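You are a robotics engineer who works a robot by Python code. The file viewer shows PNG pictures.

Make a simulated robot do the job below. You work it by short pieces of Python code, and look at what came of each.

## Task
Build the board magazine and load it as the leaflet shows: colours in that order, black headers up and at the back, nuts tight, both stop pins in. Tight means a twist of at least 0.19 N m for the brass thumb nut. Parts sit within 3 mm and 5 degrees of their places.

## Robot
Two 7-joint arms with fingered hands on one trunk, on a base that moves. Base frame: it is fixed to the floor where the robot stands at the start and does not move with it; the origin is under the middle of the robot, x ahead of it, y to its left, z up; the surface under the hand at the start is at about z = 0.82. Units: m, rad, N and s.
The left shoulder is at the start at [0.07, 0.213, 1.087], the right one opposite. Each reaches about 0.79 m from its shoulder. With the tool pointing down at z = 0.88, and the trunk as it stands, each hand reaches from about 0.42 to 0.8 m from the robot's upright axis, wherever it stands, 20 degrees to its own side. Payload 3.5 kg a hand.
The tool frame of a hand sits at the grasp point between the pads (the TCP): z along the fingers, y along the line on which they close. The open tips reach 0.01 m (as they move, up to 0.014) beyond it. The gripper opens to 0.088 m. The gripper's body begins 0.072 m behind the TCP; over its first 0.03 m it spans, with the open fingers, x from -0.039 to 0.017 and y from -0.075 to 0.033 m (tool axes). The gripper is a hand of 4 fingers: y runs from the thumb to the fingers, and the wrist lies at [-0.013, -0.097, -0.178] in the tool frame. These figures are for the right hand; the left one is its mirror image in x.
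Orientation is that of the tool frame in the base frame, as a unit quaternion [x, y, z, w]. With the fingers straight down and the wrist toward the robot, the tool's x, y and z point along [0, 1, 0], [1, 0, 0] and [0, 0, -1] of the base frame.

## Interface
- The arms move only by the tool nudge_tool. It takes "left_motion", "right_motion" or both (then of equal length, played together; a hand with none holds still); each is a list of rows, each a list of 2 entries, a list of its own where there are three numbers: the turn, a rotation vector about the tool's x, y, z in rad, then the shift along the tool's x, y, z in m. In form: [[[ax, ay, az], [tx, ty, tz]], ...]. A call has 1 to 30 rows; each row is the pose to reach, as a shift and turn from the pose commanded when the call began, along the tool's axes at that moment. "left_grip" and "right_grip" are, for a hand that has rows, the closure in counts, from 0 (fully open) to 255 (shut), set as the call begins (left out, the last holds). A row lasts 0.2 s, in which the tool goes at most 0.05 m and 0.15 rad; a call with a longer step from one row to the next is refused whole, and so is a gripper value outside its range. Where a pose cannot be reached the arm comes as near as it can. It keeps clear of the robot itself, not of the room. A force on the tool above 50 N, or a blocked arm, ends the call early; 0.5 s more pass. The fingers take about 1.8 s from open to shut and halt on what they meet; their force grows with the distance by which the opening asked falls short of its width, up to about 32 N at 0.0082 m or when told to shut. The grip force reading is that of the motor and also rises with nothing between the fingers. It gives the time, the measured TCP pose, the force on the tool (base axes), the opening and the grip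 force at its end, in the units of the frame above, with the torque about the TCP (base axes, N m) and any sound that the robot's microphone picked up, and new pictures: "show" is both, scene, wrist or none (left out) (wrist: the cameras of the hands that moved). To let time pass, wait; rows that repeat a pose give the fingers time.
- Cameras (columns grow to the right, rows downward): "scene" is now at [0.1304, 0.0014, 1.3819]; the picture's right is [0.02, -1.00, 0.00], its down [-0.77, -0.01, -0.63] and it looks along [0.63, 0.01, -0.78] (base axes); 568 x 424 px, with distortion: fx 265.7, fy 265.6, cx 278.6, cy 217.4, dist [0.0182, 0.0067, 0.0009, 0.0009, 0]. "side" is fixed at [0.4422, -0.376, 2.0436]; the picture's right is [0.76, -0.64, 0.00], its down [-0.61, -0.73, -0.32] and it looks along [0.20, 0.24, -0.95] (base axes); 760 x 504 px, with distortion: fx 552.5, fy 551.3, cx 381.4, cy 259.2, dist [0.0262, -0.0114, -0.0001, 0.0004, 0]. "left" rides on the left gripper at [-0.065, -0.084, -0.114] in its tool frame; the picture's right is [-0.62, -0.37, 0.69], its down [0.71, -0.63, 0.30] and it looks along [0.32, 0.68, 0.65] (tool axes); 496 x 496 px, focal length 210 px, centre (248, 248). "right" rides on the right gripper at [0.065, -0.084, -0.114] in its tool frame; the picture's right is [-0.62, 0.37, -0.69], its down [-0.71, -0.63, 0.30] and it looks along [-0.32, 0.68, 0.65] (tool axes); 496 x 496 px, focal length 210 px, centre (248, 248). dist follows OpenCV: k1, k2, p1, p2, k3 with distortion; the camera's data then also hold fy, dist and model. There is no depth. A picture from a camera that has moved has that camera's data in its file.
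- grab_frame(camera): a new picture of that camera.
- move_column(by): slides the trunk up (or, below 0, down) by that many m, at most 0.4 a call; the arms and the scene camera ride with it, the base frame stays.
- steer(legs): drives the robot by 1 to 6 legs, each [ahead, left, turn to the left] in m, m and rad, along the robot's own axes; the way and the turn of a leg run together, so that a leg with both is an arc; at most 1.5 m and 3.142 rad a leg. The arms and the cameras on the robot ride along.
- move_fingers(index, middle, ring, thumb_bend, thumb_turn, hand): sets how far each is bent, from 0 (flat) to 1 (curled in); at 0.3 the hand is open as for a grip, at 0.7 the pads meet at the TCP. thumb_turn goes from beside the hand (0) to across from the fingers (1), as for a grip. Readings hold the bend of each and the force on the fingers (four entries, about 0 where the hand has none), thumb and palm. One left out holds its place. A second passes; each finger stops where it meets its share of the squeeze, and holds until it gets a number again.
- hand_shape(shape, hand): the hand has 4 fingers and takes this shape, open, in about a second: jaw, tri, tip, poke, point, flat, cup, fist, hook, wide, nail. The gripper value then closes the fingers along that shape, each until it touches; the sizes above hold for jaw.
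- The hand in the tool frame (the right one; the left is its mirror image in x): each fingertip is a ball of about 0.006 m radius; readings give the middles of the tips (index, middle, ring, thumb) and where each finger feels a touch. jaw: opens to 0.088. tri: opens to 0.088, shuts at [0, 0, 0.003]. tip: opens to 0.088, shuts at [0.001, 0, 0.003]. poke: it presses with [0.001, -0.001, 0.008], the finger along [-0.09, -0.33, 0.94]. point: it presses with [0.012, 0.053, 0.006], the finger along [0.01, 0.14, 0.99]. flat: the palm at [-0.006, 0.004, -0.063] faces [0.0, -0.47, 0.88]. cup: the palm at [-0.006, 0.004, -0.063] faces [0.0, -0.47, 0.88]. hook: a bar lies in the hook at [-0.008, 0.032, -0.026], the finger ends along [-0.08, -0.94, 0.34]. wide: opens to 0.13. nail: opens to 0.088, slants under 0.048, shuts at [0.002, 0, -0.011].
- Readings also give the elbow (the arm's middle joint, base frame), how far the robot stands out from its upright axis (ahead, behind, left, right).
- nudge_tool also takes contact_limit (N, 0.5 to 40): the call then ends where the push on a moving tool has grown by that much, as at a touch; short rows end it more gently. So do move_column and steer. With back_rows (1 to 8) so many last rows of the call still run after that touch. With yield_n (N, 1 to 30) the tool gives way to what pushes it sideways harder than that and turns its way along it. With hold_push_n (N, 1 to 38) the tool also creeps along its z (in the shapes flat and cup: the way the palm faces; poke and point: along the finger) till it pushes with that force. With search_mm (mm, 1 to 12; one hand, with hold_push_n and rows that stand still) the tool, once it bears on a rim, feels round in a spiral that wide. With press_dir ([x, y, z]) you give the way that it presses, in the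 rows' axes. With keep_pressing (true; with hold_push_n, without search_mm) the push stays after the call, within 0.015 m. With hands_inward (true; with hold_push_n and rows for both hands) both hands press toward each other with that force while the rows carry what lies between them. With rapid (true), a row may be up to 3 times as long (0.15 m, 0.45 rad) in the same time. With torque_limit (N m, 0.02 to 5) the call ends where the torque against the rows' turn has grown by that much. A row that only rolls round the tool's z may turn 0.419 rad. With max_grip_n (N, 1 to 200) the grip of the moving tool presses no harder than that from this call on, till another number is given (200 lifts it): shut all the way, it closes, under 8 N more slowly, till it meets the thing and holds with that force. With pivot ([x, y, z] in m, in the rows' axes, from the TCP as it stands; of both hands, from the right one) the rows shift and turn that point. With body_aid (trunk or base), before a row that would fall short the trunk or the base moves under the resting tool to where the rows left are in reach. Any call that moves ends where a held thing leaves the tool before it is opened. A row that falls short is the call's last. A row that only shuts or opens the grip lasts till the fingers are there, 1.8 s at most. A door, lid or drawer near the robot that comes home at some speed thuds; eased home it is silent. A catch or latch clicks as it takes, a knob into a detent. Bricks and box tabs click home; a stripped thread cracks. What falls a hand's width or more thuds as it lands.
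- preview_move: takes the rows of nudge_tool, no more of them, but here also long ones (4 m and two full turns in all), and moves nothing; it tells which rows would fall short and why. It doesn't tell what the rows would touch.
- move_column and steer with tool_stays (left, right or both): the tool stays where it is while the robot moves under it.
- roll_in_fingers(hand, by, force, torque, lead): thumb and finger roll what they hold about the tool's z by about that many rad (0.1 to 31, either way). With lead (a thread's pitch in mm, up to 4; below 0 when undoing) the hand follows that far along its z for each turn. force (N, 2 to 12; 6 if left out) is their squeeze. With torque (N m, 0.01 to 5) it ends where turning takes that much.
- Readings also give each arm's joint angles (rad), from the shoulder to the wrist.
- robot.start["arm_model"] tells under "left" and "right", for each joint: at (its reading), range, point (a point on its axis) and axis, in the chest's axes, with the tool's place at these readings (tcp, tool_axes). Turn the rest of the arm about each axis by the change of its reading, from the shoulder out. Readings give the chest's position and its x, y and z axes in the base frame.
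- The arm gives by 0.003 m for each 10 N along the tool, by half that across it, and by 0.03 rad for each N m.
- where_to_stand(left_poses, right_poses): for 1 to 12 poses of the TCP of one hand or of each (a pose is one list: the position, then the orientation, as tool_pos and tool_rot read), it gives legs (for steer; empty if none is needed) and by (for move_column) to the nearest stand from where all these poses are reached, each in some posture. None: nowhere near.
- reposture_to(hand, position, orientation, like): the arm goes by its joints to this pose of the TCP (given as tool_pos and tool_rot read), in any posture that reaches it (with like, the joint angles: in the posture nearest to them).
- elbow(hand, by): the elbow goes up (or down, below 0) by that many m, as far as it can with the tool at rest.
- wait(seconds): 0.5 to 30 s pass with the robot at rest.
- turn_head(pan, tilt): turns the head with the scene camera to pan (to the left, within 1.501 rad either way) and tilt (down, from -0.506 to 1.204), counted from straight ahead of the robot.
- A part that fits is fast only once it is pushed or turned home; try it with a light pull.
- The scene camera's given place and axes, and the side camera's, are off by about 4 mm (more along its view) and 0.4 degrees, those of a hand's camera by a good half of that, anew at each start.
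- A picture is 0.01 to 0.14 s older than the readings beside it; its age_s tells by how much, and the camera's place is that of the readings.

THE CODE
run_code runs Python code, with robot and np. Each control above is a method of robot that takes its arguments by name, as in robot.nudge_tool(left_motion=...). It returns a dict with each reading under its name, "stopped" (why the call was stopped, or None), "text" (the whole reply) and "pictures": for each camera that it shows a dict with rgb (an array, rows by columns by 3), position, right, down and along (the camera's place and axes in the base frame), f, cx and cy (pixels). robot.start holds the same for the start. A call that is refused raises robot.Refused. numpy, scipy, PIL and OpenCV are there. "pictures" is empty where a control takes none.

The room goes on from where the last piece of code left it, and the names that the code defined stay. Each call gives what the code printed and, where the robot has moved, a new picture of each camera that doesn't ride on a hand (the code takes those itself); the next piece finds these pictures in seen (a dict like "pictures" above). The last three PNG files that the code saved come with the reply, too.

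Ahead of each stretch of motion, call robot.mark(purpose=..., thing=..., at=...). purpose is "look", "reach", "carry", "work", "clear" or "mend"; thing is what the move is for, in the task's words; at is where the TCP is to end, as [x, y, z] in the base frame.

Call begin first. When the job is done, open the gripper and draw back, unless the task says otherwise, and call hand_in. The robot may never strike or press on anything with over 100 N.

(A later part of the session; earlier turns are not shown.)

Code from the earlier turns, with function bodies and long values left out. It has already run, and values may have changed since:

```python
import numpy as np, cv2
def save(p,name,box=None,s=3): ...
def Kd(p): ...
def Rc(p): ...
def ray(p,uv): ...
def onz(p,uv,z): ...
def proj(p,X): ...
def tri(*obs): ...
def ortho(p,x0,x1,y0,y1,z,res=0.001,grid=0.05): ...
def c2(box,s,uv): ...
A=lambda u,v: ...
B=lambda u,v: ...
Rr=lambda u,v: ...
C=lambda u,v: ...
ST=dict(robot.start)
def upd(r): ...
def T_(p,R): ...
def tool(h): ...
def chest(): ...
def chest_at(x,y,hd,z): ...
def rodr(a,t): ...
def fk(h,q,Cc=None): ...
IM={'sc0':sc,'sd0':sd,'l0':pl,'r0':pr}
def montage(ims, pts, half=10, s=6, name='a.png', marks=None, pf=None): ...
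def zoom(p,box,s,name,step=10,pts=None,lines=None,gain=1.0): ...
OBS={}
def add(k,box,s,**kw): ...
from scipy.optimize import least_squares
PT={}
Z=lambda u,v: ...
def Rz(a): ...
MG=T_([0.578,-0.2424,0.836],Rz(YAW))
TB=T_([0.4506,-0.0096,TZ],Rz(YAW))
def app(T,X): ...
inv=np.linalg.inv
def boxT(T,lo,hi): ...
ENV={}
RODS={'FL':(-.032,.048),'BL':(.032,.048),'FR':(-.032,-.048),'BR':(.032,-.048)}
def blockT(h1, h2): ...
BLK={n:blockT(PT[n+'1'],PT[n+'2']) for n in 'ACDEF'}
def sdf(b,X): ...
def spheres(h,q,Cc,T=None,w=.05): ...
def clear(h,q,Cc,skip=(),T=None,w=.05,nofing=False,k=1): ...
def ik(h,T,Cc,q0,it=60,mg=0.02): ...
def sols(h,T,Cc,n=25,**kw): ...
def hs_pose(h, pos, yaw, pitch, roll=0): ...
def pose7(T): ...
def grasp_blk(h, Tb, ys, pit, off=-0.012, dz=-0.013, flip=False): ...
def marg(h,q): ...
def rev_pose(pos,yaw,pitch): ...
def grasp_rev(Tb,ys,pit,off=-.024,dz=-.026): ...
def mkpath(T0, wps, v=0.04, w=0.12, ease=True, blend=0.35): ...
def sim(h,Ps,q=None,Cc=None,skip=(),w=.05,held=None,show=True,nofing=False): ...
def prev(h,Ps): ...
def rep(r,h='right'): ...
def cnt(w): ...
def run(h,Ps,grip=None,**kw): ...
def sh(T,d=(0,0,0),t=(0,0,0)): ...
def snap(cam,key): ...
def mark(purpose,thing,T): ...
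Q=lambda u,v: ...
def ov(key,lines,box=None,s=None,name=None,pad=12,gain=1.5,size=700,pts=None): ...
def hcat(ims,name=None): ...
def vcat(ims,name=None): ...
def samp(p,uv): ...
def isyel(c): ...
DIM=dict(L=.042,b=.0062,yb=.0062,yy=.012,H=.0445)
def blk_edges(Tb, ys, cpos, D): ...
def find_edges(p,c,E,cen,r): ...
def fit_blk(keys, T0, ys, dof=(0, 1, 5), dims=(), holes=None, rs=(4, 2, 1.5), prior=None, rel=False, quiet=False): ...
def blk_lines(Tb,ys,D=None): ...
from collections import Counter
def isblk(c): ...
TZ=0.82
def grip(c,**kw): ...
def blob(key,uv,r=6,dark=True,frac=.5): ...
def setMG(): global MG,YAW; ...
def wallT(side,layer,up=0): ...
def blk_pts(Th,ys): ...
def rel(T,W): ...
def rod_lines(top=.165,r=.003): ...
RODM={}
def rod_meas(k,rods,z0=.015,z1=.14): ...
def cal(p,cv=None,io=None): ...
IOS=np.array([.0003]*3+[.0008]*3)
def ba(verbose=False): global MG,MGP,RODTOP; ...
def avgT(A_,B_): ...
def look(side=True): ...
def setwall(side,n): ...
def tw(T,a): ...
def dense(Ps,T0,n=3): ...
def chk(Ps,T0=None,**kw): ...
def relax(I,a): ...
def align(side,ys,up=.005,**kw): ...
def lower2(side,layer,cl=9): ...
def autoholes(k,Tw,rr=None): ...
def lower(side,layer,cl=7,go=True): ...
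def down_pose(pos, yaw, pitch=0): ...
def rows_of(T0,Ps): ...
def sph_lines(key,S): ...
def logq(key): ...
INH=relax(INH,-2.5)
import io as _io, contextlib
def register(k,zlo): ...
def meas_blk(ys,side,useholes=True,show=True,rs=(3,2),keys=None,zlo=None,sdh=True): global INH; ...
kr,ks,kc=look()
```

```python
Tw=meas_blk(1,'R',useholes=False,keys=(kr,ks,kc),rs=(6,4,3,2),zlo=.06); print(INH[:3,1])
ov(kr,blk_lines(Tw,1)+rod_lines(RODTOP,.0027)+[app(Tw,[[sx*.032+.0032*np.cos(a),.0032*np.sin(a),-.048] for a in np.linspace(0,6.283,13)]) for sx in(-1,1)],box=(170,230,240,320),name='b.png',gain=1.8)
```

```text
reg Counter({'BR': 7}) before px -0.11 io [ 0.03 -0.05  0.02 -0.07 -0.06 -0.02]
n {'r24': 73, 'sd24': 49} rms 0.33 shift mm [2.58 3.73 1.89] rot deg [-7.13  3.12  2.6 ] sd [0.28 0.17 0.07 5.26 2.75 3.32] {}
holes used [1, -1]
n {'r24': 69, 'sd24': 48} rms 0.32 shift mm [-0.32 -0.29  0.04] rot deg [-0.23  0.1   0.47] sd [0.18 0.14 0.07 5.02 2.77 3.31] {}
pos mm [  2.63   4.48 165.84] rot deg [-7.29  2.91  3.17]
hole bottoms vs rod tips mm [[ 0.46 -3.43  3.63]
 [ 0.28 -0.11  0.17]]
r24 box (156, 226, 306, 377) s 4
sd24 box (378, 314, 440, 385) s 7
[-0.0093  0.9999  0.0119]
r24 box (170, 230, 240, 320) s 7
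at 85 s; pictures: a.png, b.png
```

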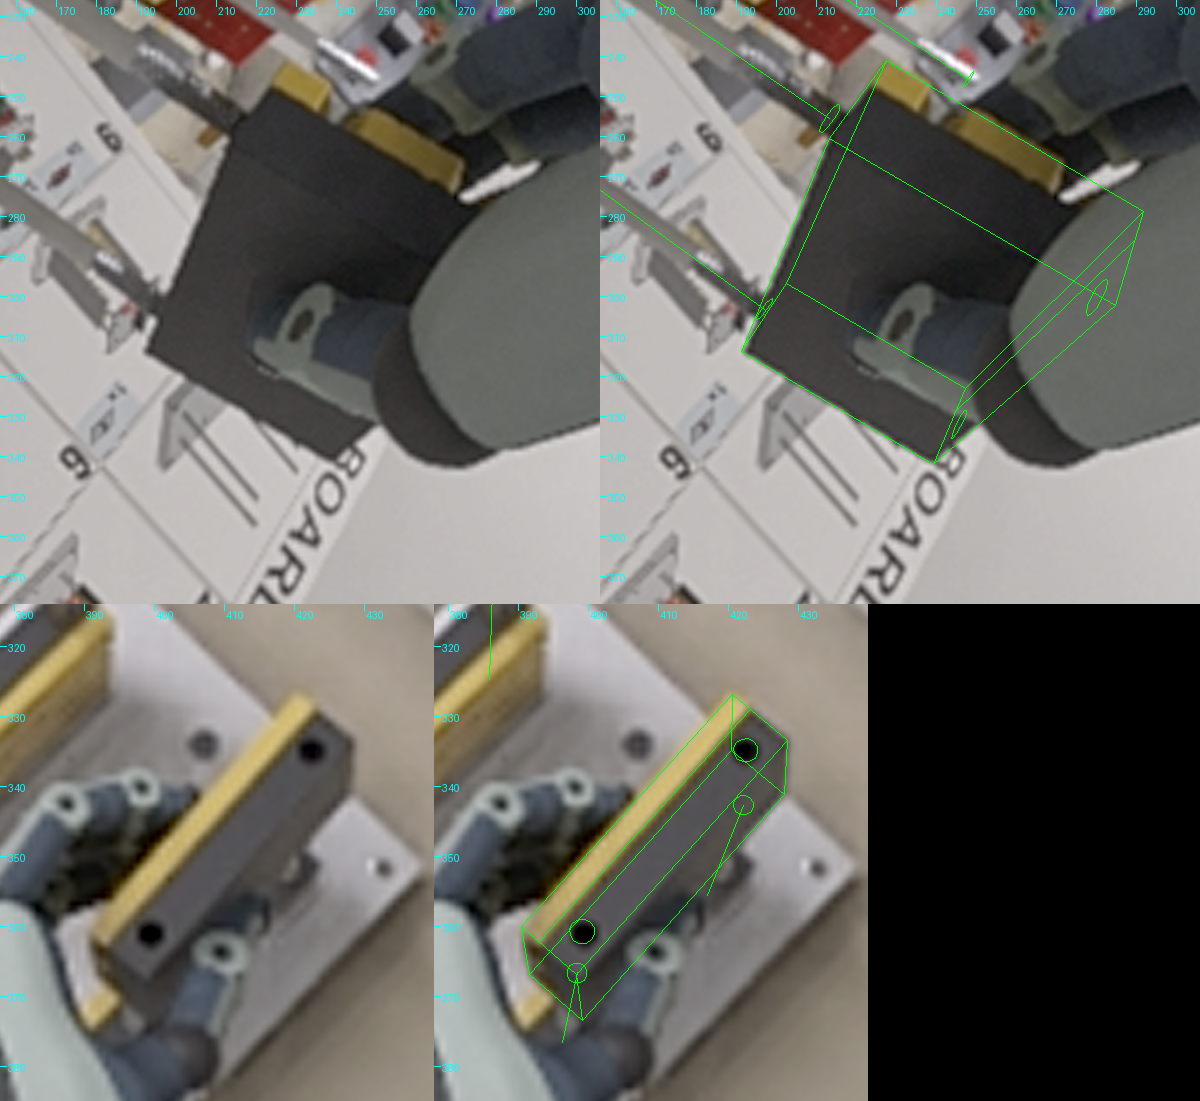

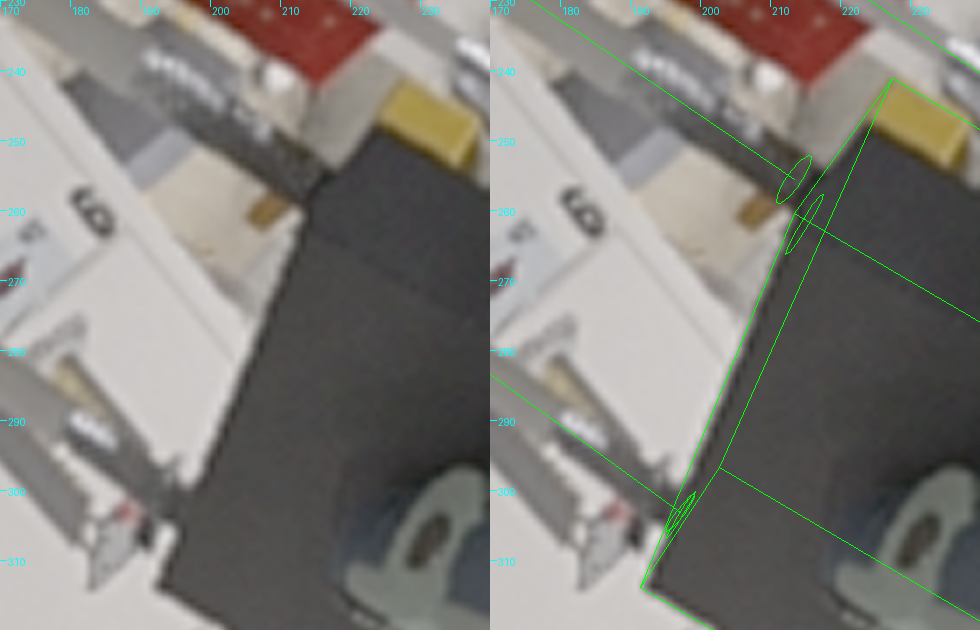

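```python
RODTOP=.1672
for n,(a,b) in RODS.items(): ENV['rod'+n]=boxT(MG,[a-.003,b-.003,0],[a+.003,b+.003,RODTOP])
mark('mend','guide block',wallT('R',2)@inv(INH))
H=wallT('R',1,RODTOP+.003)@inv(INH); T1=sh(tool('right'),(0,0,.005))
r=run('right',[T1]+mkpath(T1,[H],v=.008,w=.05)+[H]); print(r['right_fingertips'])
Tw=meas_blk(1,'R',useholes=False,rs=(5,3,2),zlo=.06); print(INH[:3,1])
```

```text
t 86.3 stopped: None | pos [0.5696, -0.2912, 1.0268] F [-0.2, -0.4, -1.8] M [-0.01, 0.04, 0.0] w 0.011 ff 32.5
  q [2.724, 1.126, 0.239, 1.843, -0.04, -0.408, -2.63] elbow [0.1497, -0.4758, 1.196] chest [0.0024, -0.0006, 1.0867] fingers [16.0, 8.7, 4.4, 0.0, 29.3, 0.0]
  extra {'right_touch': [[0.0049, 0.0087, 0.0033], [-0.0081, 0.0073, 0.0045], [-0.0222, 0.0052, -0.0003], [0.0005, -0.0122, 0.0025]], "right joints allow a turn about the tool's z of": [2.094, -1.396]}
  err mm [-0.8387 -2.9513 -0.3256] deg [-0.0633  0.7227 -0.0086]
[[0.004, 0.0104, 0.0033], [-0.009, 0.0096, 0.0032], [-0.0224, 0.0092, -0.0006], [0.0002, -0.0149, 0.0018]]
reg Counter({'BR': 7}) before px -0.71 io [ 0.17 -0.39  0.11 -0.4  -0.28 -0.15]
n {'r25': 80, 'sd25': 47} rms 0.35 shift mm [-1.49 -2.02 -2.92] rot deg [ 6.54 -3.45 -2.48] sd [0.21 0.16 0.08 5.04 2.87 2.94] {}
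holes used [1, -1]
n {'r25': 80, 'sd25': 46} rms 0.53 shift mm [-0.12 -0.16  0.03] rot deg [0.07 0.09 0.29] sd [0.19 0.15 0.07 5.02 2.78 2.83] {}
pos mm [ -2.36  -5.05 166.84] rot deg [ 6.58 -2.65 -2.24]
hole bottoms vs rod tips mm [[ 0.02  1.63 -1.39]
 [-0.1  -1.03  1.41]]
r25 box (156, 222, 303, 381) s 4
sd25 box (377, 320, 443, 383) s 7
[-0.1284  0.9917 -0.0093]
at 86 s; pictures: scene, side, a.png
```

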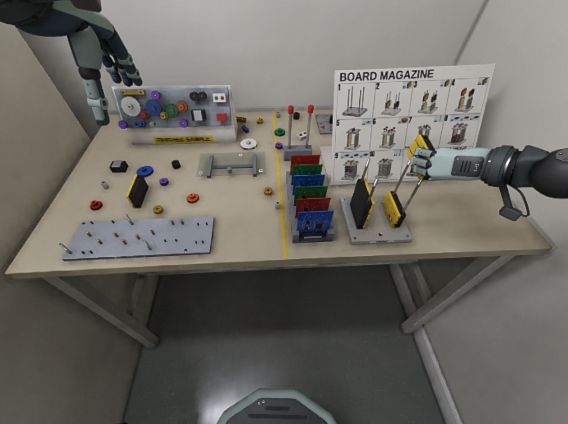

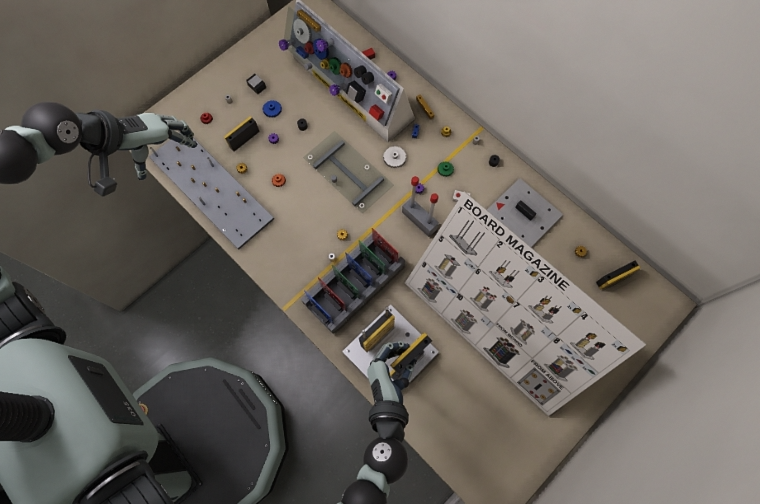

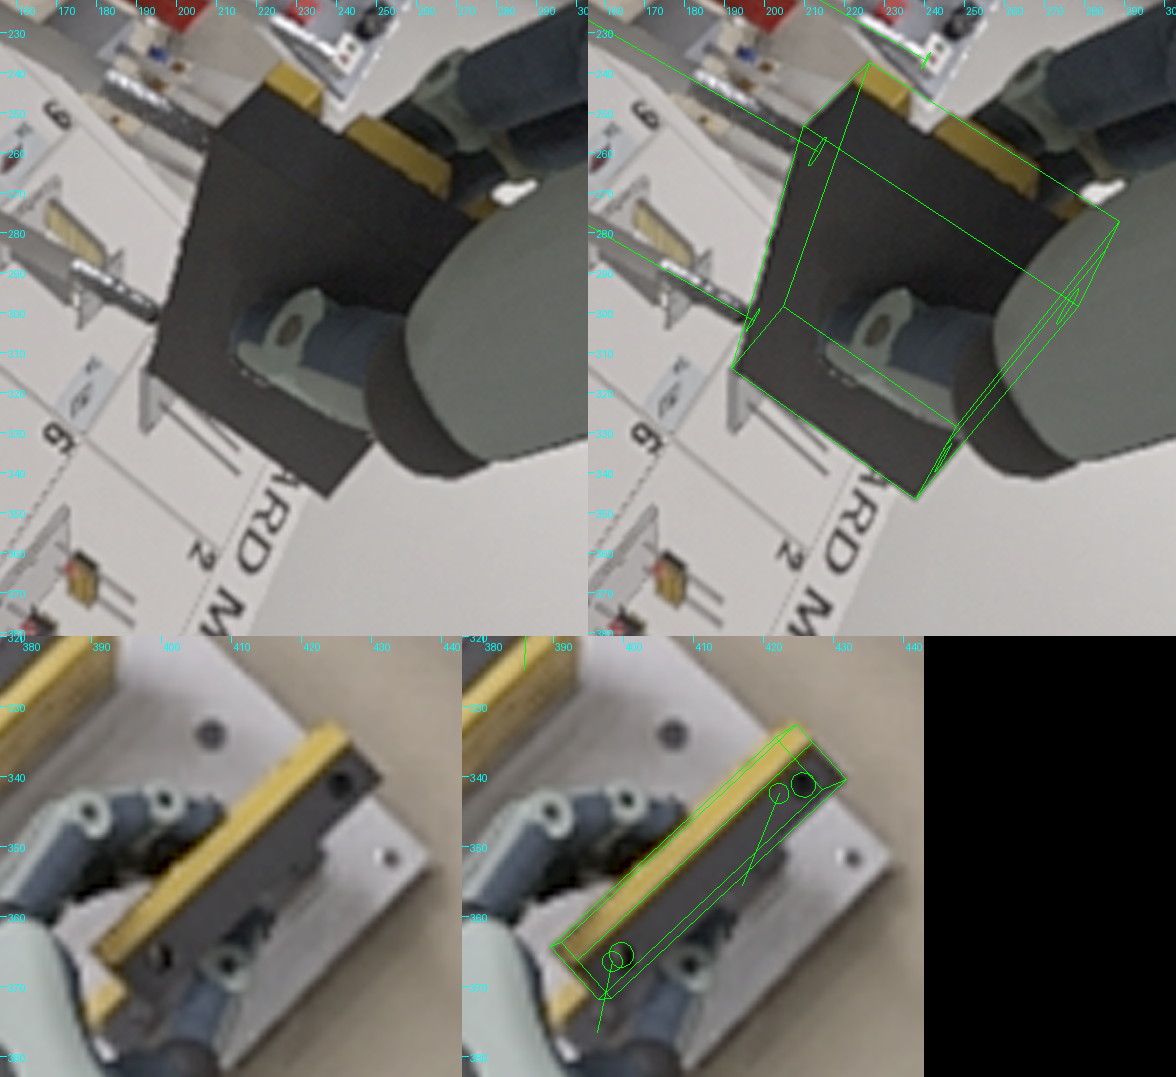

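```python
H=wallT('R',1,RODTOP+.003)@inv(INH); T1=sh(tool('right'),(0,0,.005)); H1=sh(H,(0,0,.005))
r=run('right',[T1]+mkpath(T1,[H1],v=.008,w=.06)+[sh(H,(0,0,.002)),H,H]); print(r['right_fingertips'])
Tw=meas_blk(1,'R',useholes=False,rs=(5,3,2),zlo=.06); print(INH[:3,1])
```

```text
t 88.1 stopped: None | pos [0.5705, -0.2883, 1.0282] F [-0.3, 0.5, -1.3] M [0.01, 0.01, -0.02] w 0.0109 ff 32.1
  q [2.74, 1.026, 0.23, 1.815, 0.01, -0.456, -2.641] elbow [0.1589, -0.4634, 1.2217] chest [0.0025, -0.0003, 1.0867] fingers [16.6, 9.2, 4.2, 0.1, 30.2, 0.0]
  extra {'right_touch': [[0.0058, 0.0086, 0.0028], [-0.0101, 0.0075, 0.0027], [-0.0217, 0.0046, -0.0014], [-0.0002, -0.0115, 0.0017]], "right joints allow a turn about the tool's z of": [3.142, -1.396]}
  err mm [ 0.0194  0.9752 -1.8055] deg [ 0.0412 -0.1621  0.0688]
[[0.004, 0.0104, 0.0033], [-0.0111, 0.0097, 0.0035], [-0.0236, 0.0074, -0.0013], [0.0002, -0.0149, 0.0018]]
reg Counter({'BR': 7}) before px -0.42 io [ 0.13 -0.2   0.08 -0.26 -0.22 -0.08]
n {'r26': 83, 'sd26': 50} rms 0.25 shift mm [-0.31 -0.93  1.45] rot deg [ 1.44 -1.8  -0.53] sd [0.22 0.16 0.09 4.97 3.37 2.99] {}
holes used [1, -1]
n {'r26': 83, 'sd26': 50} rms 0.37 shift mm [0.02 0.01 0.  ] rot deg [-0.01  0.03  0.01] sd [0.2  0.15 0.09 4.95 3.34 2.95] {}
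pos mm [ -0.27   0.04 169.88] rot deg [ 1.46 -1.94 -0.45]
hole bottoms vs rod tips mm [[1.38 1.43 1.64]
 [1.34 0.9  3.8 ]]
r26 box (158, 222, 303, 383) s 4
sd26 box (378, 317, 442, 383) s 7
[-0.1542  0.9879 -0.0144]
at 88 s; pictures: scene, side, a.png
```

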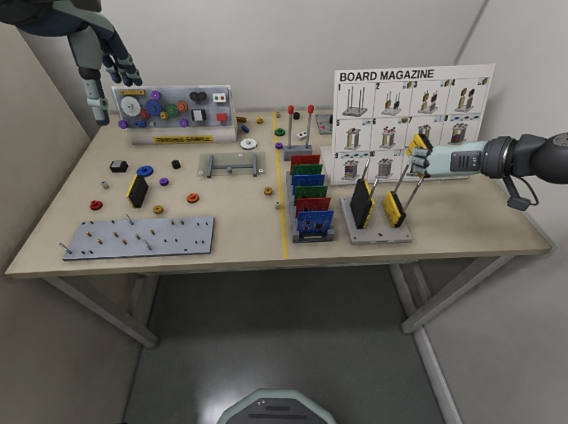

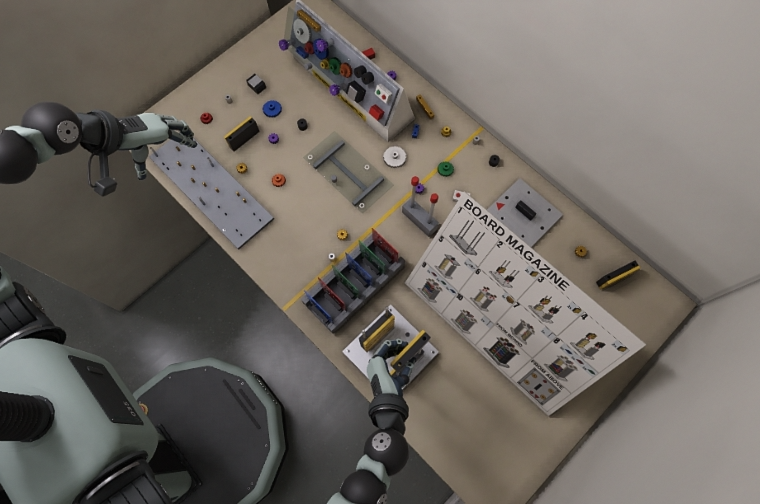

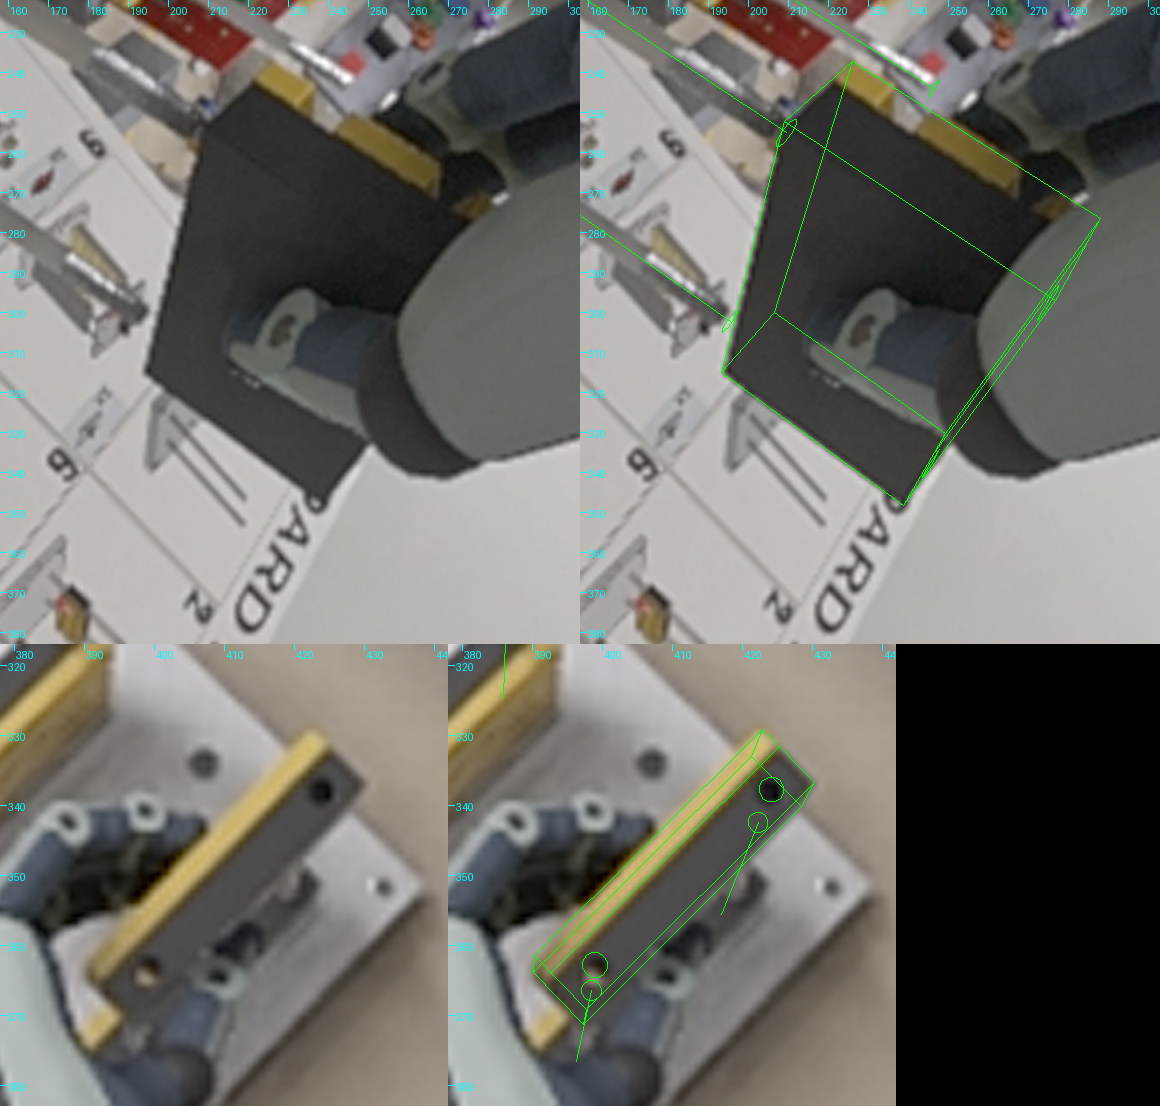

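```python
def enter(side,cl=3.5,up=.0025):
    H=wallT(side,1,RODTOP+up)@inv(INH)
    r=run('right',[H,H]+[sh(H,(0,0,-z)) for z in(.002,.004,.006,.009,.012)],contact_limit=cl); rel(tool('right')@INH,wallT(side,1,RODTOP)); return r
mark('carry','guide block',wallT('R',2)@inv(INH))
r=enter('R')
Tw=meas_blk(1,'R',useholes=False,rs=(5,3,2),zlo=.06); print(INH[:3,1])
```

```text
t 89.9 stopped: None | pos [0.5712, -0.2897, 1.0175] F [1.3, 1.7, 0.0] M [0.04, -0.03, -0.03] w 0.011 ff 31.6
  q [2.719, 0.998, 0.225, 1.805, 0.017, -0.469, -2.642] elbow [0.1626, -0.4586, 1.2262] chest [0.0026, 0.0001, 1.0867] fingers [17.0, 10.2, 4.2, 0.1, 30.2, 0.0]
  extra {'right_touch': [[0.0041, 0.0094, 0.0034], [-0.01, 0.0073, 0.0028], [-0.0224, 0.0047, -0.001], [-0.0009, -0.0125, 0.002]], "right joints allow a turn about the tool's z of": [3.142, -1.396]}
  err mm [ 1.28   -0.5658  1.2183] deg [-0.1113  0.2913 -0.1625]
pos mm [ 1.36 -0.65 -8.34] rot deg [-0.09  0.3  -0.16]
reg Counter({'BR': 6}) before px -0.57 io [ 0.18 -0.28  0.1  -0.34 -0.3  -0.13]
n {'r27': 83, 'sd27': 47} rms 0.34 shift mm [-1.24  1.08  0.18] rot deg [-0.02 -0.2  -0.08] sd [0.23 0.15 0.09 5.07 3.56 2.93] {}
holes used [1, -1]
n {'r27': 83, 'sd27': 47} rms 0.31 shift mm [-0.31 -0.23  0.09] rot deg [-0.09  0.1   0.2 ] sd [0.14 0.12 0.08 4.42 3.36 2.5 ] {}
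pos mm [ -0.2    0.21 159.14] rot deg [-0.2   0.21 -0.04]
hole bottoms vs rod tips mm [[-0.37 -0.04 -7.94]
 [-0.37 -0.08 -8.17]]
r27 box (158, 222, 304, 384) s 4
sd27 box (377, 318, 441, 385) s 7
[-0.1515  0.9883 -0.0151]
at 90 s; pictures: scene, side, a.png
```

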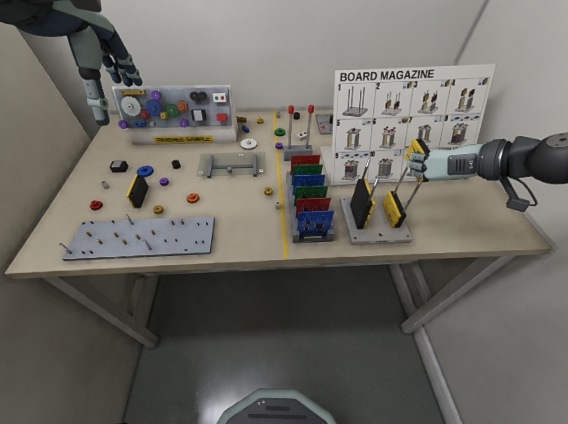

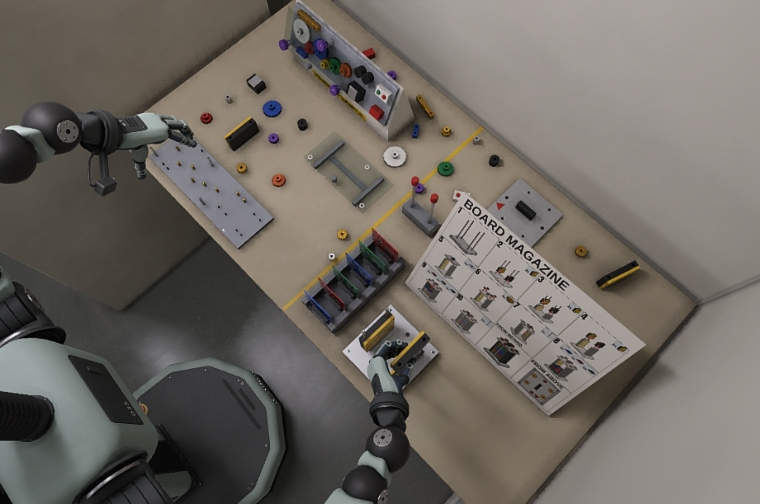

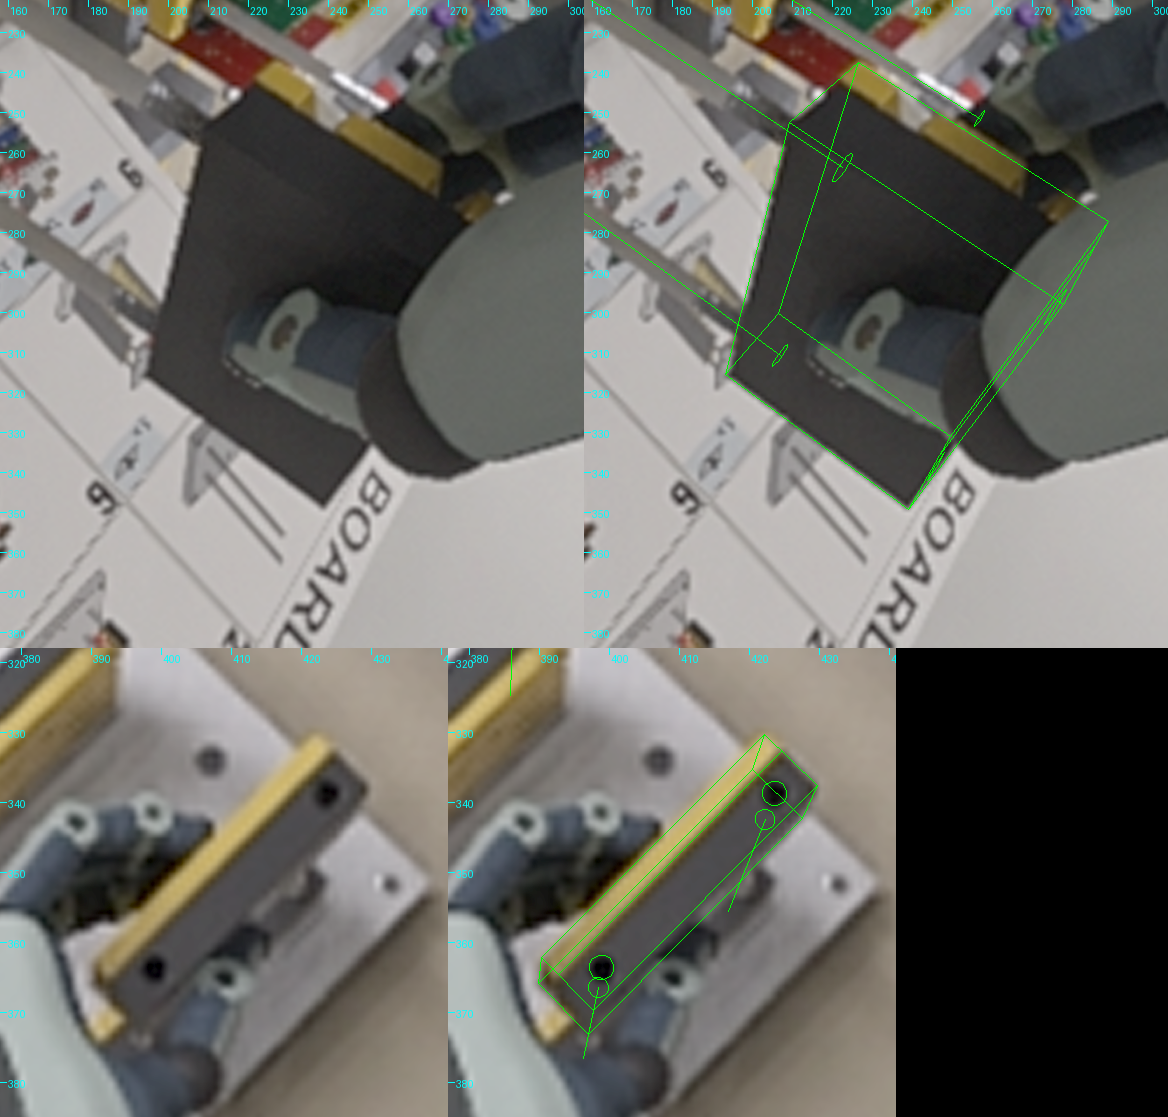

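```python
r=lower2('R',2)
kr,ks,kc=look(); ov(kr,blk_lines(wallT('R',2),1)+rod_lines(RODTOP),box=(120,190,320,400),name='a.png')
```

```text
t 95.0 stopped: None | pos [0.5698, -0.2891, 0.9052] F [1.2, 0.3, 4.0] M [0.09, -0.04, -0.09] w 0.011 ff 32.4
  q [2.375, 1.035, 0.248, 1.792, -0.168, -0.325, -2.8] elbow [0.1983, -0.4606, 1.1796] chest [0.0027, 0.0004, 1.0864] fingers [17.1, 10.4, 3.3, 0.1, 30.1, 0.1]
  extra {'right_touch': [[0.0037, 0.0084, 0.003], [-0.0097, 0.0069, 0.0032], [-0.0227, 0.0051, 0.0003], [-0.0002, -0.0118, 0.002]], "right joints allow a turn about the tool's z of": [2.269, -1.396]}
  err mm [-1.4     0.6     1.8666] deg [ 0.0189 -0.2547  0.0172]
pos mm [-1.66  0.91 -1.11] rot deg [-0.2  -0.05 -0.02]
r28 box (120, 190, 320, 400) s 3
at 95 s; pictures: scene, side, a.png
```

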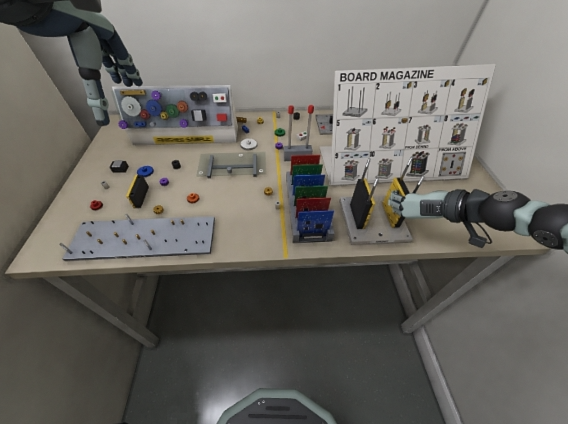

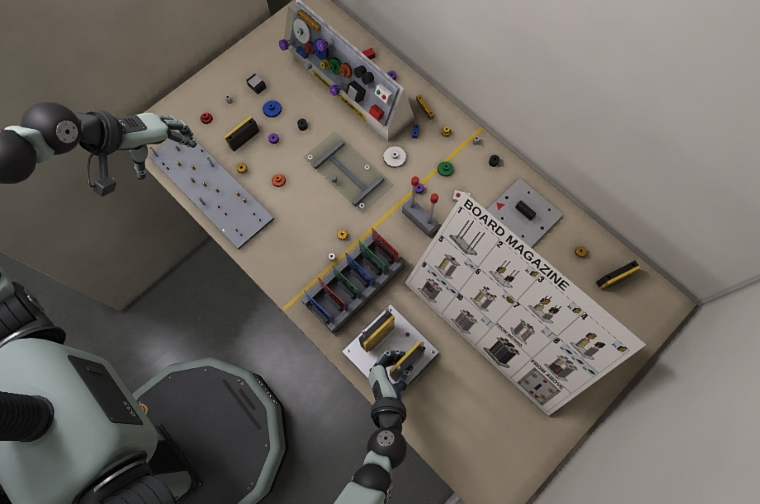

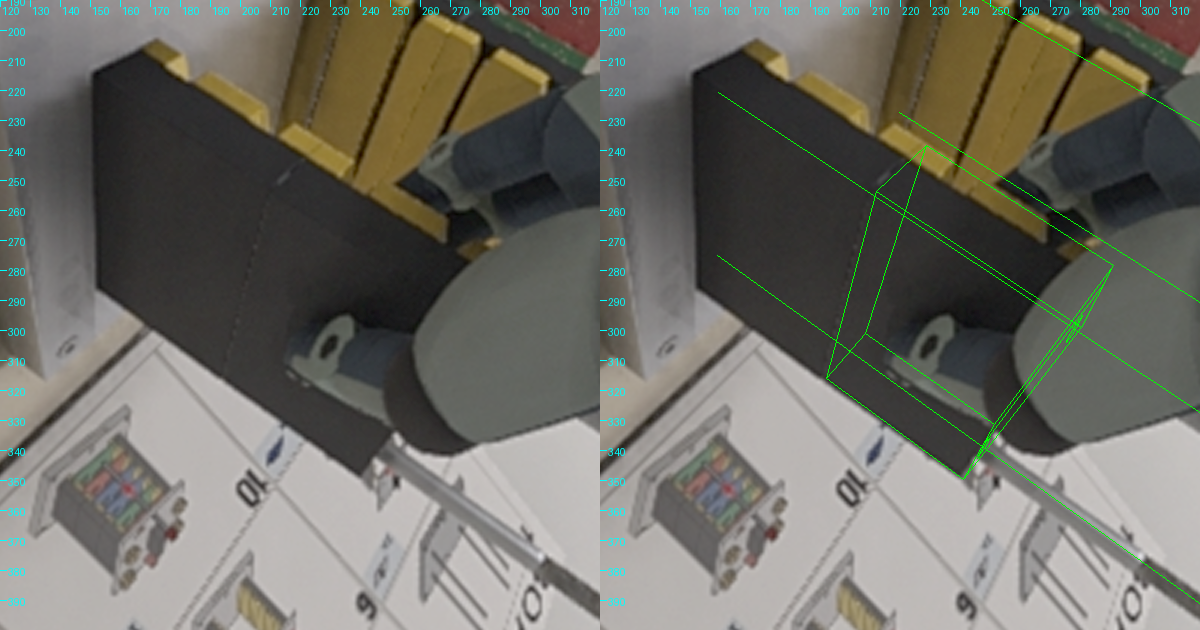

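```python
setwall('R',2)
ENV['wallL']=boxT(TB,[-.5,.645,-1],[.9,.9,1.0])
qL=np.array(ST['left_joint angles'])
def body_clear(x,y,hd,z):
    Cc=chest_at(x,y,hd,z); o=[clear('left',qL,Cc,w=.088)]
    col=app(Cc,[[a,b,TZ-.02-z] for a in(-.045,-.2) for b in(-.09,0,.09)]); o.append(('col',round(float(sdf(ENV['table'],col).min()),3)))
    return o
qrev=[2.2,.3,.3,1.7,-.4,0,-1.8]
for st in[(.15,.1,35),(.2,.05,45),(.25,0,55),(.18,.12,30),(.25,.05,45),(.3,-.05,55)]:
  for z in(1.086,1.276):
    Cc=chest_at(st[0],st[1],np.radians(st[2]),z); out=[]
    for pit in(15,30):
        G=grasp_rev(BLK['C'],1,pit,off=-.002,dz=-.02); q,e=ik('right',G,Cc,qrev,100); out.append((pit,round(e,3),q.round(2),clear('right',q,Cc,('blkC',),G,nofing=True)))
    print(st,z,body_clear(st[0],st[1],np.radians(st[2]),z)); [print('     ',o) for o in out]
```

```text
(0.15, 0.1, 35) 1.086 [(0.047, 'wallL', 'finger'), ('col', 0.284)]
      (15, np.float64(0.0), array([ 2.16,  0.1 ,  0.47,  1.62,  0.06, -0.01, -1.07]), (0.069, 'gearplate', 'hand'))
      (30, np.float64(0.0), array([ 2.19,  0.02,  0.49,  1.75,  0.19,  0.3 , -1.1 ]), (0.043, 'gearplate', 'cam'))
(0.15, 0.1, 35) 1.276 [(0.047, 'wallL', 'finger'), ('col', 0.284)]
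      (15, np.float64(0.0), array([ 1.61,  0.05,  0.45,  1.26, -0.04,  0.14, -1.25]), (0.069, 'gearplate', 'hand'))
      (30, np.float64(0.0), array([ 1.61, -0.  ,  0.46,  1.37,  0.05,  0.48, -1.35]), (0.043, 'gearplate', 'cam'))
(0.2, 0.05, 45) 1.086 [(0.053, 'wallL', 'finger'), ('col', 0.221)]
      (15, np.float64(0.0), array([ 2.21,  0.14,  0.47,  1.76,  0.16,  0.12, -0.92]), (0.069, 'gearplate', 'hand'))
      (30, np.float64(0.0), array([ 2.23,  0.02,  0.51,  1.85,  0.34,  0.39, -0.9 ]), (0.043, 'gearplate', 'cam'))
(0.2, 0.05, 45) 1.276 [(0.053, 'wallL', 'finger'), ('col', 0.221)]
      (15, np.float64(0.0), array([ 1.65,  0.1 ,  0.46,  1.41,  0.04,  0.31, -1.13]), (0.069, 'gearplate', 'hand'))
      (30, np.float64(0.0), array([ 1.61,  0.05,  0.52,  1.48,  0.21,  0.62, -1.21]), (0.043, 'gearplate', 'cam'))
(0.25, 0, 55) 1.086 [(0.074, 'wallL', 'finger'), ('col', 0.158)]
      (15, np.float64(0.0), array([ 2.24,  0.16,  0.48,  1.83,  0.27,  0.2 , -0.77]), (0.069, 'gearplate', 'hand'))
      (30, np.float64(0.0), array([ 2.24,  0.02,  0.53,  1.89,  0.51,  0.41, -0.7 ]), (0.043, 'gearplate', 'cam'))
(0.25, 0, 55) 1.276 [(0.074, 'wallL', 'finger'), ('col', 0.158)]
      (15, np.float64(0.0), array([ 1.66,  0.15,  0.49,  1.49,  0.15,  0.43, -1.  ]), (0.069, 'gearplate', 'hand'))
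      (30, np.float64(0.0), array([ 1.6 ,  0.09,  0.59,  1.51,  0.4 ,  0.71, -1.04]), (0.043, 'gearplate', 'cam'))
(0.18, 0.12, 30) 1.086 [(0.059, 'wallL', 'finger'), ('col', 0.262)]
      (15, np.float64(0.0), array([ 2.18,  0.03,  0.54,  1.7 ,  0.07,  0.04, -1.04]), (0.069, 'gearplate', 'hand'))
      (30, np.float64(0.0), array([ 2.22, -0.06,  0.56,  1.82,  0.21,  0.35, -1.06]), (0.043, 'gearplate', 'cam'))
(0.18, 0.12, 30) 1.276 [(0.059, 'wallL', 'finger'), ('col', 0.262)]
      (15, np.float64(0.0), array([ 1.63, -0.03,  0.48,  1.35, -0.02,  0.21, -1.26]), (0.069, 'gearplate', 'hand'))
      (30, np.float64(0.0), array([ 1.61, -0.08,  0.5 ,  1.44,  0.08,  0.55, -1.36]), (0.043, 'gearplate', 'cam'))
(0.25, 0.05, 45) 1.086 [(0.056, 'wallL', 'finger'), ('col', 0.171)]
      (15, np.float64(0.0), array([ 2.25,  0.06,  0.54,  1.86,  0.23,  0.21, -0.81]), (0.069, 'gearplate', 'hand'))
      (30, np.float64(0.0), array([ 2.26, -0.07,  0.6 ,  1.93,  0.46,  0.44, -0.74]), (0.043, 'gearplate', 'cam'))
(0.25, 0.05, 45) 1.276 [(0.056, 'wallL', 'finger'), ('col', 0.171)]
      (15, np.float64(0.0), array([ 1.66,  0.04,  0.51,  1.52,  0.12,  0.44, -1.06]), (0.069, 'gearplate', 'hand'))
      (30, np.float64(0.0), array([ 1.6 , -0.01,  0.6 ,  1.55,  0.35,  0.73, -1.11]), (0.043, 'gearplate', 'cam'))
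(0.3, -0.05, 55) 1.086 [(0.128, 'wallL', 'finger'), ('col', 0.112)]
      (15, np.float64(0.0), array([ 2.17,  0.  ,  0.6 ,  1.67,  0.39,  0.15, -0.66]), (0.068, 'rodFL', 'upper'))
      (30, np.float64(0.0), array([ 2.16, -0.13,  0.66,  1.69,  0.64,  0.31, -0.63]), (0.043, 'gearplate', 'cam'))
(0.3, -0.05, 55) 1.276 [(0.128, 'wallL', 'finger'), ('col', 0.112)]
      (15, np.float64(0.0), array([ 1.6 , -0.02,  0.59,  1.32,  0.29,  0.38, -0.91]), (0.069, 'gearplate', 'hand'))
      (30, np.float64(0.0), array([ 1.53, -0.09,  0.68,  1.3 ,  0.55,  0.62, -0.97]), (0.043, 'gearplate', 'cam'))
at 95 s; pictures: none, as the robot has not moved
```

```python
def hs(pos,yawd,pitd): return hs_pose('right',pos,np.radians(yawd),np.radians(pitd))
for st in[(.15,.1,35),(.18,.12,30),(.14,.12,30),(.17,.15,22),(.12,.15,25)]:
  for z in(1.276,):
    Cc=chest_at(st[0],st[1],np.radians(st[2]),z); print(st,z,body_clear(st[0],st[1],np.radians(st[2]),z))
    for nm,G,q0,sk in[('C',grasp_rev(BLK['C'],1,25,off=-.002,dz=-.02),qrev,'blkC'),('R3rev',grasp_rev(wallT('R',3),1,25,off=-.002,dz=-.02),[2.2,1,.2,1.7,-.2,-.5,-2.3],''),('R3hover',grasp_rev(wallT('R',3,.09),1,25,off=-.002,dz=-.02),[2.2,1,.2,1.7,-.2,-.5,-2.3],''),
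        ('L3nat',grasp_blk('right',wallT('L',3),-1,28,off=-.002),[2.2,.5,.2,2,.8,.3,1.5],''),('plate',hs(app(MG,[0,0,.17]),4,20),[2.2,.5,.2,2,.8,.3,1.5],''),
        ('nutBR',down_pose(app(MG,[.032,-.048,.16]),np.radians(-30)),[2.2,.5,.2,2,.5,0,0],''),('nutFL',down_pose(app(MG,[-.032,.048,.16]),np.radians(-30)),[2.2,.5,.2,2,.5,0,0],''),
        ('N2',down_pose([.59,.334,.83],np.radians(50)),[1.8,.2,.4,1.5,.3,0,0],'')]:
        q,e=ik('right',G,Cc,q0,150); print('    ',nm,round(e,3),q.round(2),round(marg('right',q),2),clear('right',q,Cc,(sk,),G,nofing=True))
```

```text
(0.15, 0.1, 35) 1.276 [(0.047, 'wallL', 'finger'), ('col', 0.284)]
     C 0.0 [ 1.62  0.01  0.45  1.35  0.02  0.37 -1.31] 0.42 (0.053, 'gearplate', 'cam')
     R3rev 0.0 [ 2.95  1.25 -1.88  1.53 -1.34 -0.55 -2.29] 0.02 (0.006, 'rodFR', 'hand')
     R3hover 0.004 [ 2.95  1.01 -1.94  1.66 -1.45 -0.65 -2.2 ] 0.02 (0.088, 'rodFR', 'hand')
     L3nat 0.015 [ 1.99  0.96 -0.06  2.49  1.45  0.93  2.38] 0.02 (0.011, 'rodFL', 'hand')
     plate 0.008 [ 2.95  0.92 -0.84  2.49  0.96  0.72  1.47] 0.02 (0.05, 'rodFL', 'hand')
     nutBR 0.0 [ 2.94  0.79 -1.46  2.23 -0.35  0.5  -0.39] 0.03 (0.043, 'rodBR', 'hand')
     nutFL 0.035 [ 2.95  0.83 -1.46  2.49 -0.43  0.73 -0.54] 0.02 (0.043, 'rodFL', 'hand')
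     N2 0.0 [ 1.69 -0.05  0.36  1.63  0.22  0.56 -0.22] 0.35 (0.018, 'gearplate', 'hand')
(0.18, 0.12, 30) 1.276 [(0.059, 'wallL', 'finger'), ('col', 0.262)]
     C 0.0 [ 1.62 -0.06  0.48  1.42  0.04  0.44 -1.32] 0.34 (0.053, 'gearplate', 'cam')
     R3rev 0.0 [ 2.95  1.21 -1.8   1.58 -1.25 -0.62 -2.38] 0.02 (0.006, 'rodFR', 'hand')
     R3hover 0.0 [ 2.94  0.99 -1.89  1.67 -1.41 -0.71 -2.25] 0.02 (0.088, 'rodFR', 'hand')
     L3nat 0.024 [ 1.84  0.85 -0.02  2.49  1.45  0.99  2.48] 0.02 (0.011, 'rodFL', 'hand')
     plate 0.017 [ 2.95  0.93 -0.83  2.49  0.93  0.76  1.37] 0.02 (0.05, 'rodFL', 'hand')
     nutBR 0.0 [ 2.94  0.78 -1.44  2.26 -0.39  0.5  -0.48] 0.02 (0.043, 'rodBR', 'hand')
     nutFL 0.041 [ 2.95  0.86 -1.51  2.49 -0.57  0.69 -0.72] 0.02 (0.043, 'rodFL', 'hand')
     N2 0.0 [ 1.69 -0.14  0.41  1.68  0.26  0.62 -0.21] 0.27 (0.018, 'gearplate', 'hand')
(0.14, 0.12, 30) 1.276 [(0.056, 'wallL', 'finger'), ('col', 0.302)]
     C 0.0 [ 1.6  -0.03  0.46  1.29 -0.01  0.32 -1.36] 0.37 (0.053, 'gearplate', 'cam')
     R3rev 0.0 [ 2.94  1.22 -1.68  1.48 -1.18 -0.65 -2.28] 0.02 (0.006, 'rodFR', 'hand')
     R3hover 0.0 [ 2.95  1.   -1.76  1.57 -1.36 -0.72 -2.13] 0.02 (0.088, 'rodFR', 'hand')
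     L3nat 0.0 [ 2.06  0.7  -0.2   2.49  1.11  0.89  2.22] 0.02 (0.011, 'rodFL', 'hand')
     plate 0.0 [ 2.84  0.87 -0.68  2.45  0.94  0.68  1.43] 0.06 (0.05, 'rodFL', 'hand')
     nutBR 0.0 [ 2.93  0.79 -1.28  2.16 -0.2   0.45 -0.35] 0.03 (0.043, 'rodBR', 'hand')
     nutFL 0.019 [ 2.95  0.78 -1.24  2.49 -0.2   0.74 -0.4 ] 0.02 (0.043, 'rodFL', 'hand')
     N2 0.0 [ 1.68 -0.08  0.36  1.59  0.17  0.52 -0.3 ] 0.32 (0.018, 'gearplate', 'hand')
(0.17, 0.15, 22) 1.276 [(0.05, 'wallL', 'upper'), ('col', 0.283)]
     C 0.0 [ 1.61 -0.14  0.49  1.35  0.    0.36 -1.39] 0.26 (0.053, 'gearplate', 'cam')
     R3rev 0.0 [ 2.95  1.19 -1.48  1.51 -0.97 -0.76 -2.39] 0.02 (0.006, 'rodFR', 'hand')
     R3hover 0.0 [ 2.94  0.97 -1.57  1.59 -1.19 -0.82 -2.2 ] 0.02 (0.088, 'rodFR', 'hand')
     L3nat 0.001 [2.04 0.89 0.03 2.49 1.45 0.94 2.19] 0.02 (0.011, 'rodFL', 'hand')
     plate 0.0 [ 2.77  0.86 -0.56  2.45  0.93  0.7   1.37] 0.06 (0.05, 'rodFL', 'hand')
     nutBR 0.0 [ 2.94  0.81 -1.15  2.16 -0.14  0.43 -0.43] 0.02 (0.043, 'rodBR', 'hand')
     nutFL 0.019 [ 2.95  0.79 -1.16  2.49 -0.19  0.72 -0.5 ] 0.02 (0.043, 'rodFL', 'hand')
     N2 0.0 [ 1.68 -0.19  0.41  1.63  0.19  0.57 -0.33] 0.22 (0.018, 'gearplate', 'hand')
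(0.12, 0.15, 25) 1.276 [(0.046, 'wallL', 'upper'), ('col', 0.328)]
     C 0.0 [ 1.58 -0.05  0.45  1.23 -0.05  0.24 -1.42] 0.35 (0.053, 'gearplate', 'cam')
     R3rev 0.0 [ 2.95  1.26 -1.44  1.33 -1.02 -0.8  -2.23] 0.02 (0.006, 'rodFR', 'hand')
     R3hover 0.0 [ 2.94  1.05 -1.53  1.39 -1.26 -0.82 -2.02] 0.02 (0.088, 'rodFR', 'hand')
     L3nat 0.0 [ 2.24  0.77 -0.25  2.37  0.97  0.84  1.82] 0.15 (0.011, 'rodFL', 'hand')
     plate 0.0 [ 2.81  0.88 -0.58  2.31  0.89  0.59  1.26] 0.16 (0.05, 'rodFL', 'hand')
     nutBR 0.0 [ 2.9   0.83 -1.08  2.02 -0.07  0.35 -0.33] 0.07 (0.043, 'rodBR', 'hand')
     nutFL 0.0 [ 2.95  0.77 -1.04  2.45  0.    0.7  -0.29] 0.02 (0.043, 'rodFL', 'hand')
     N2 0.0 [ 1.68 -0.08  0.34  1.54  0.09  0.47 -0.4 ] 0.32 (0.018, 'gearplate', 'hand')
at 95 s; pictures: none, as the robot has not moved
```

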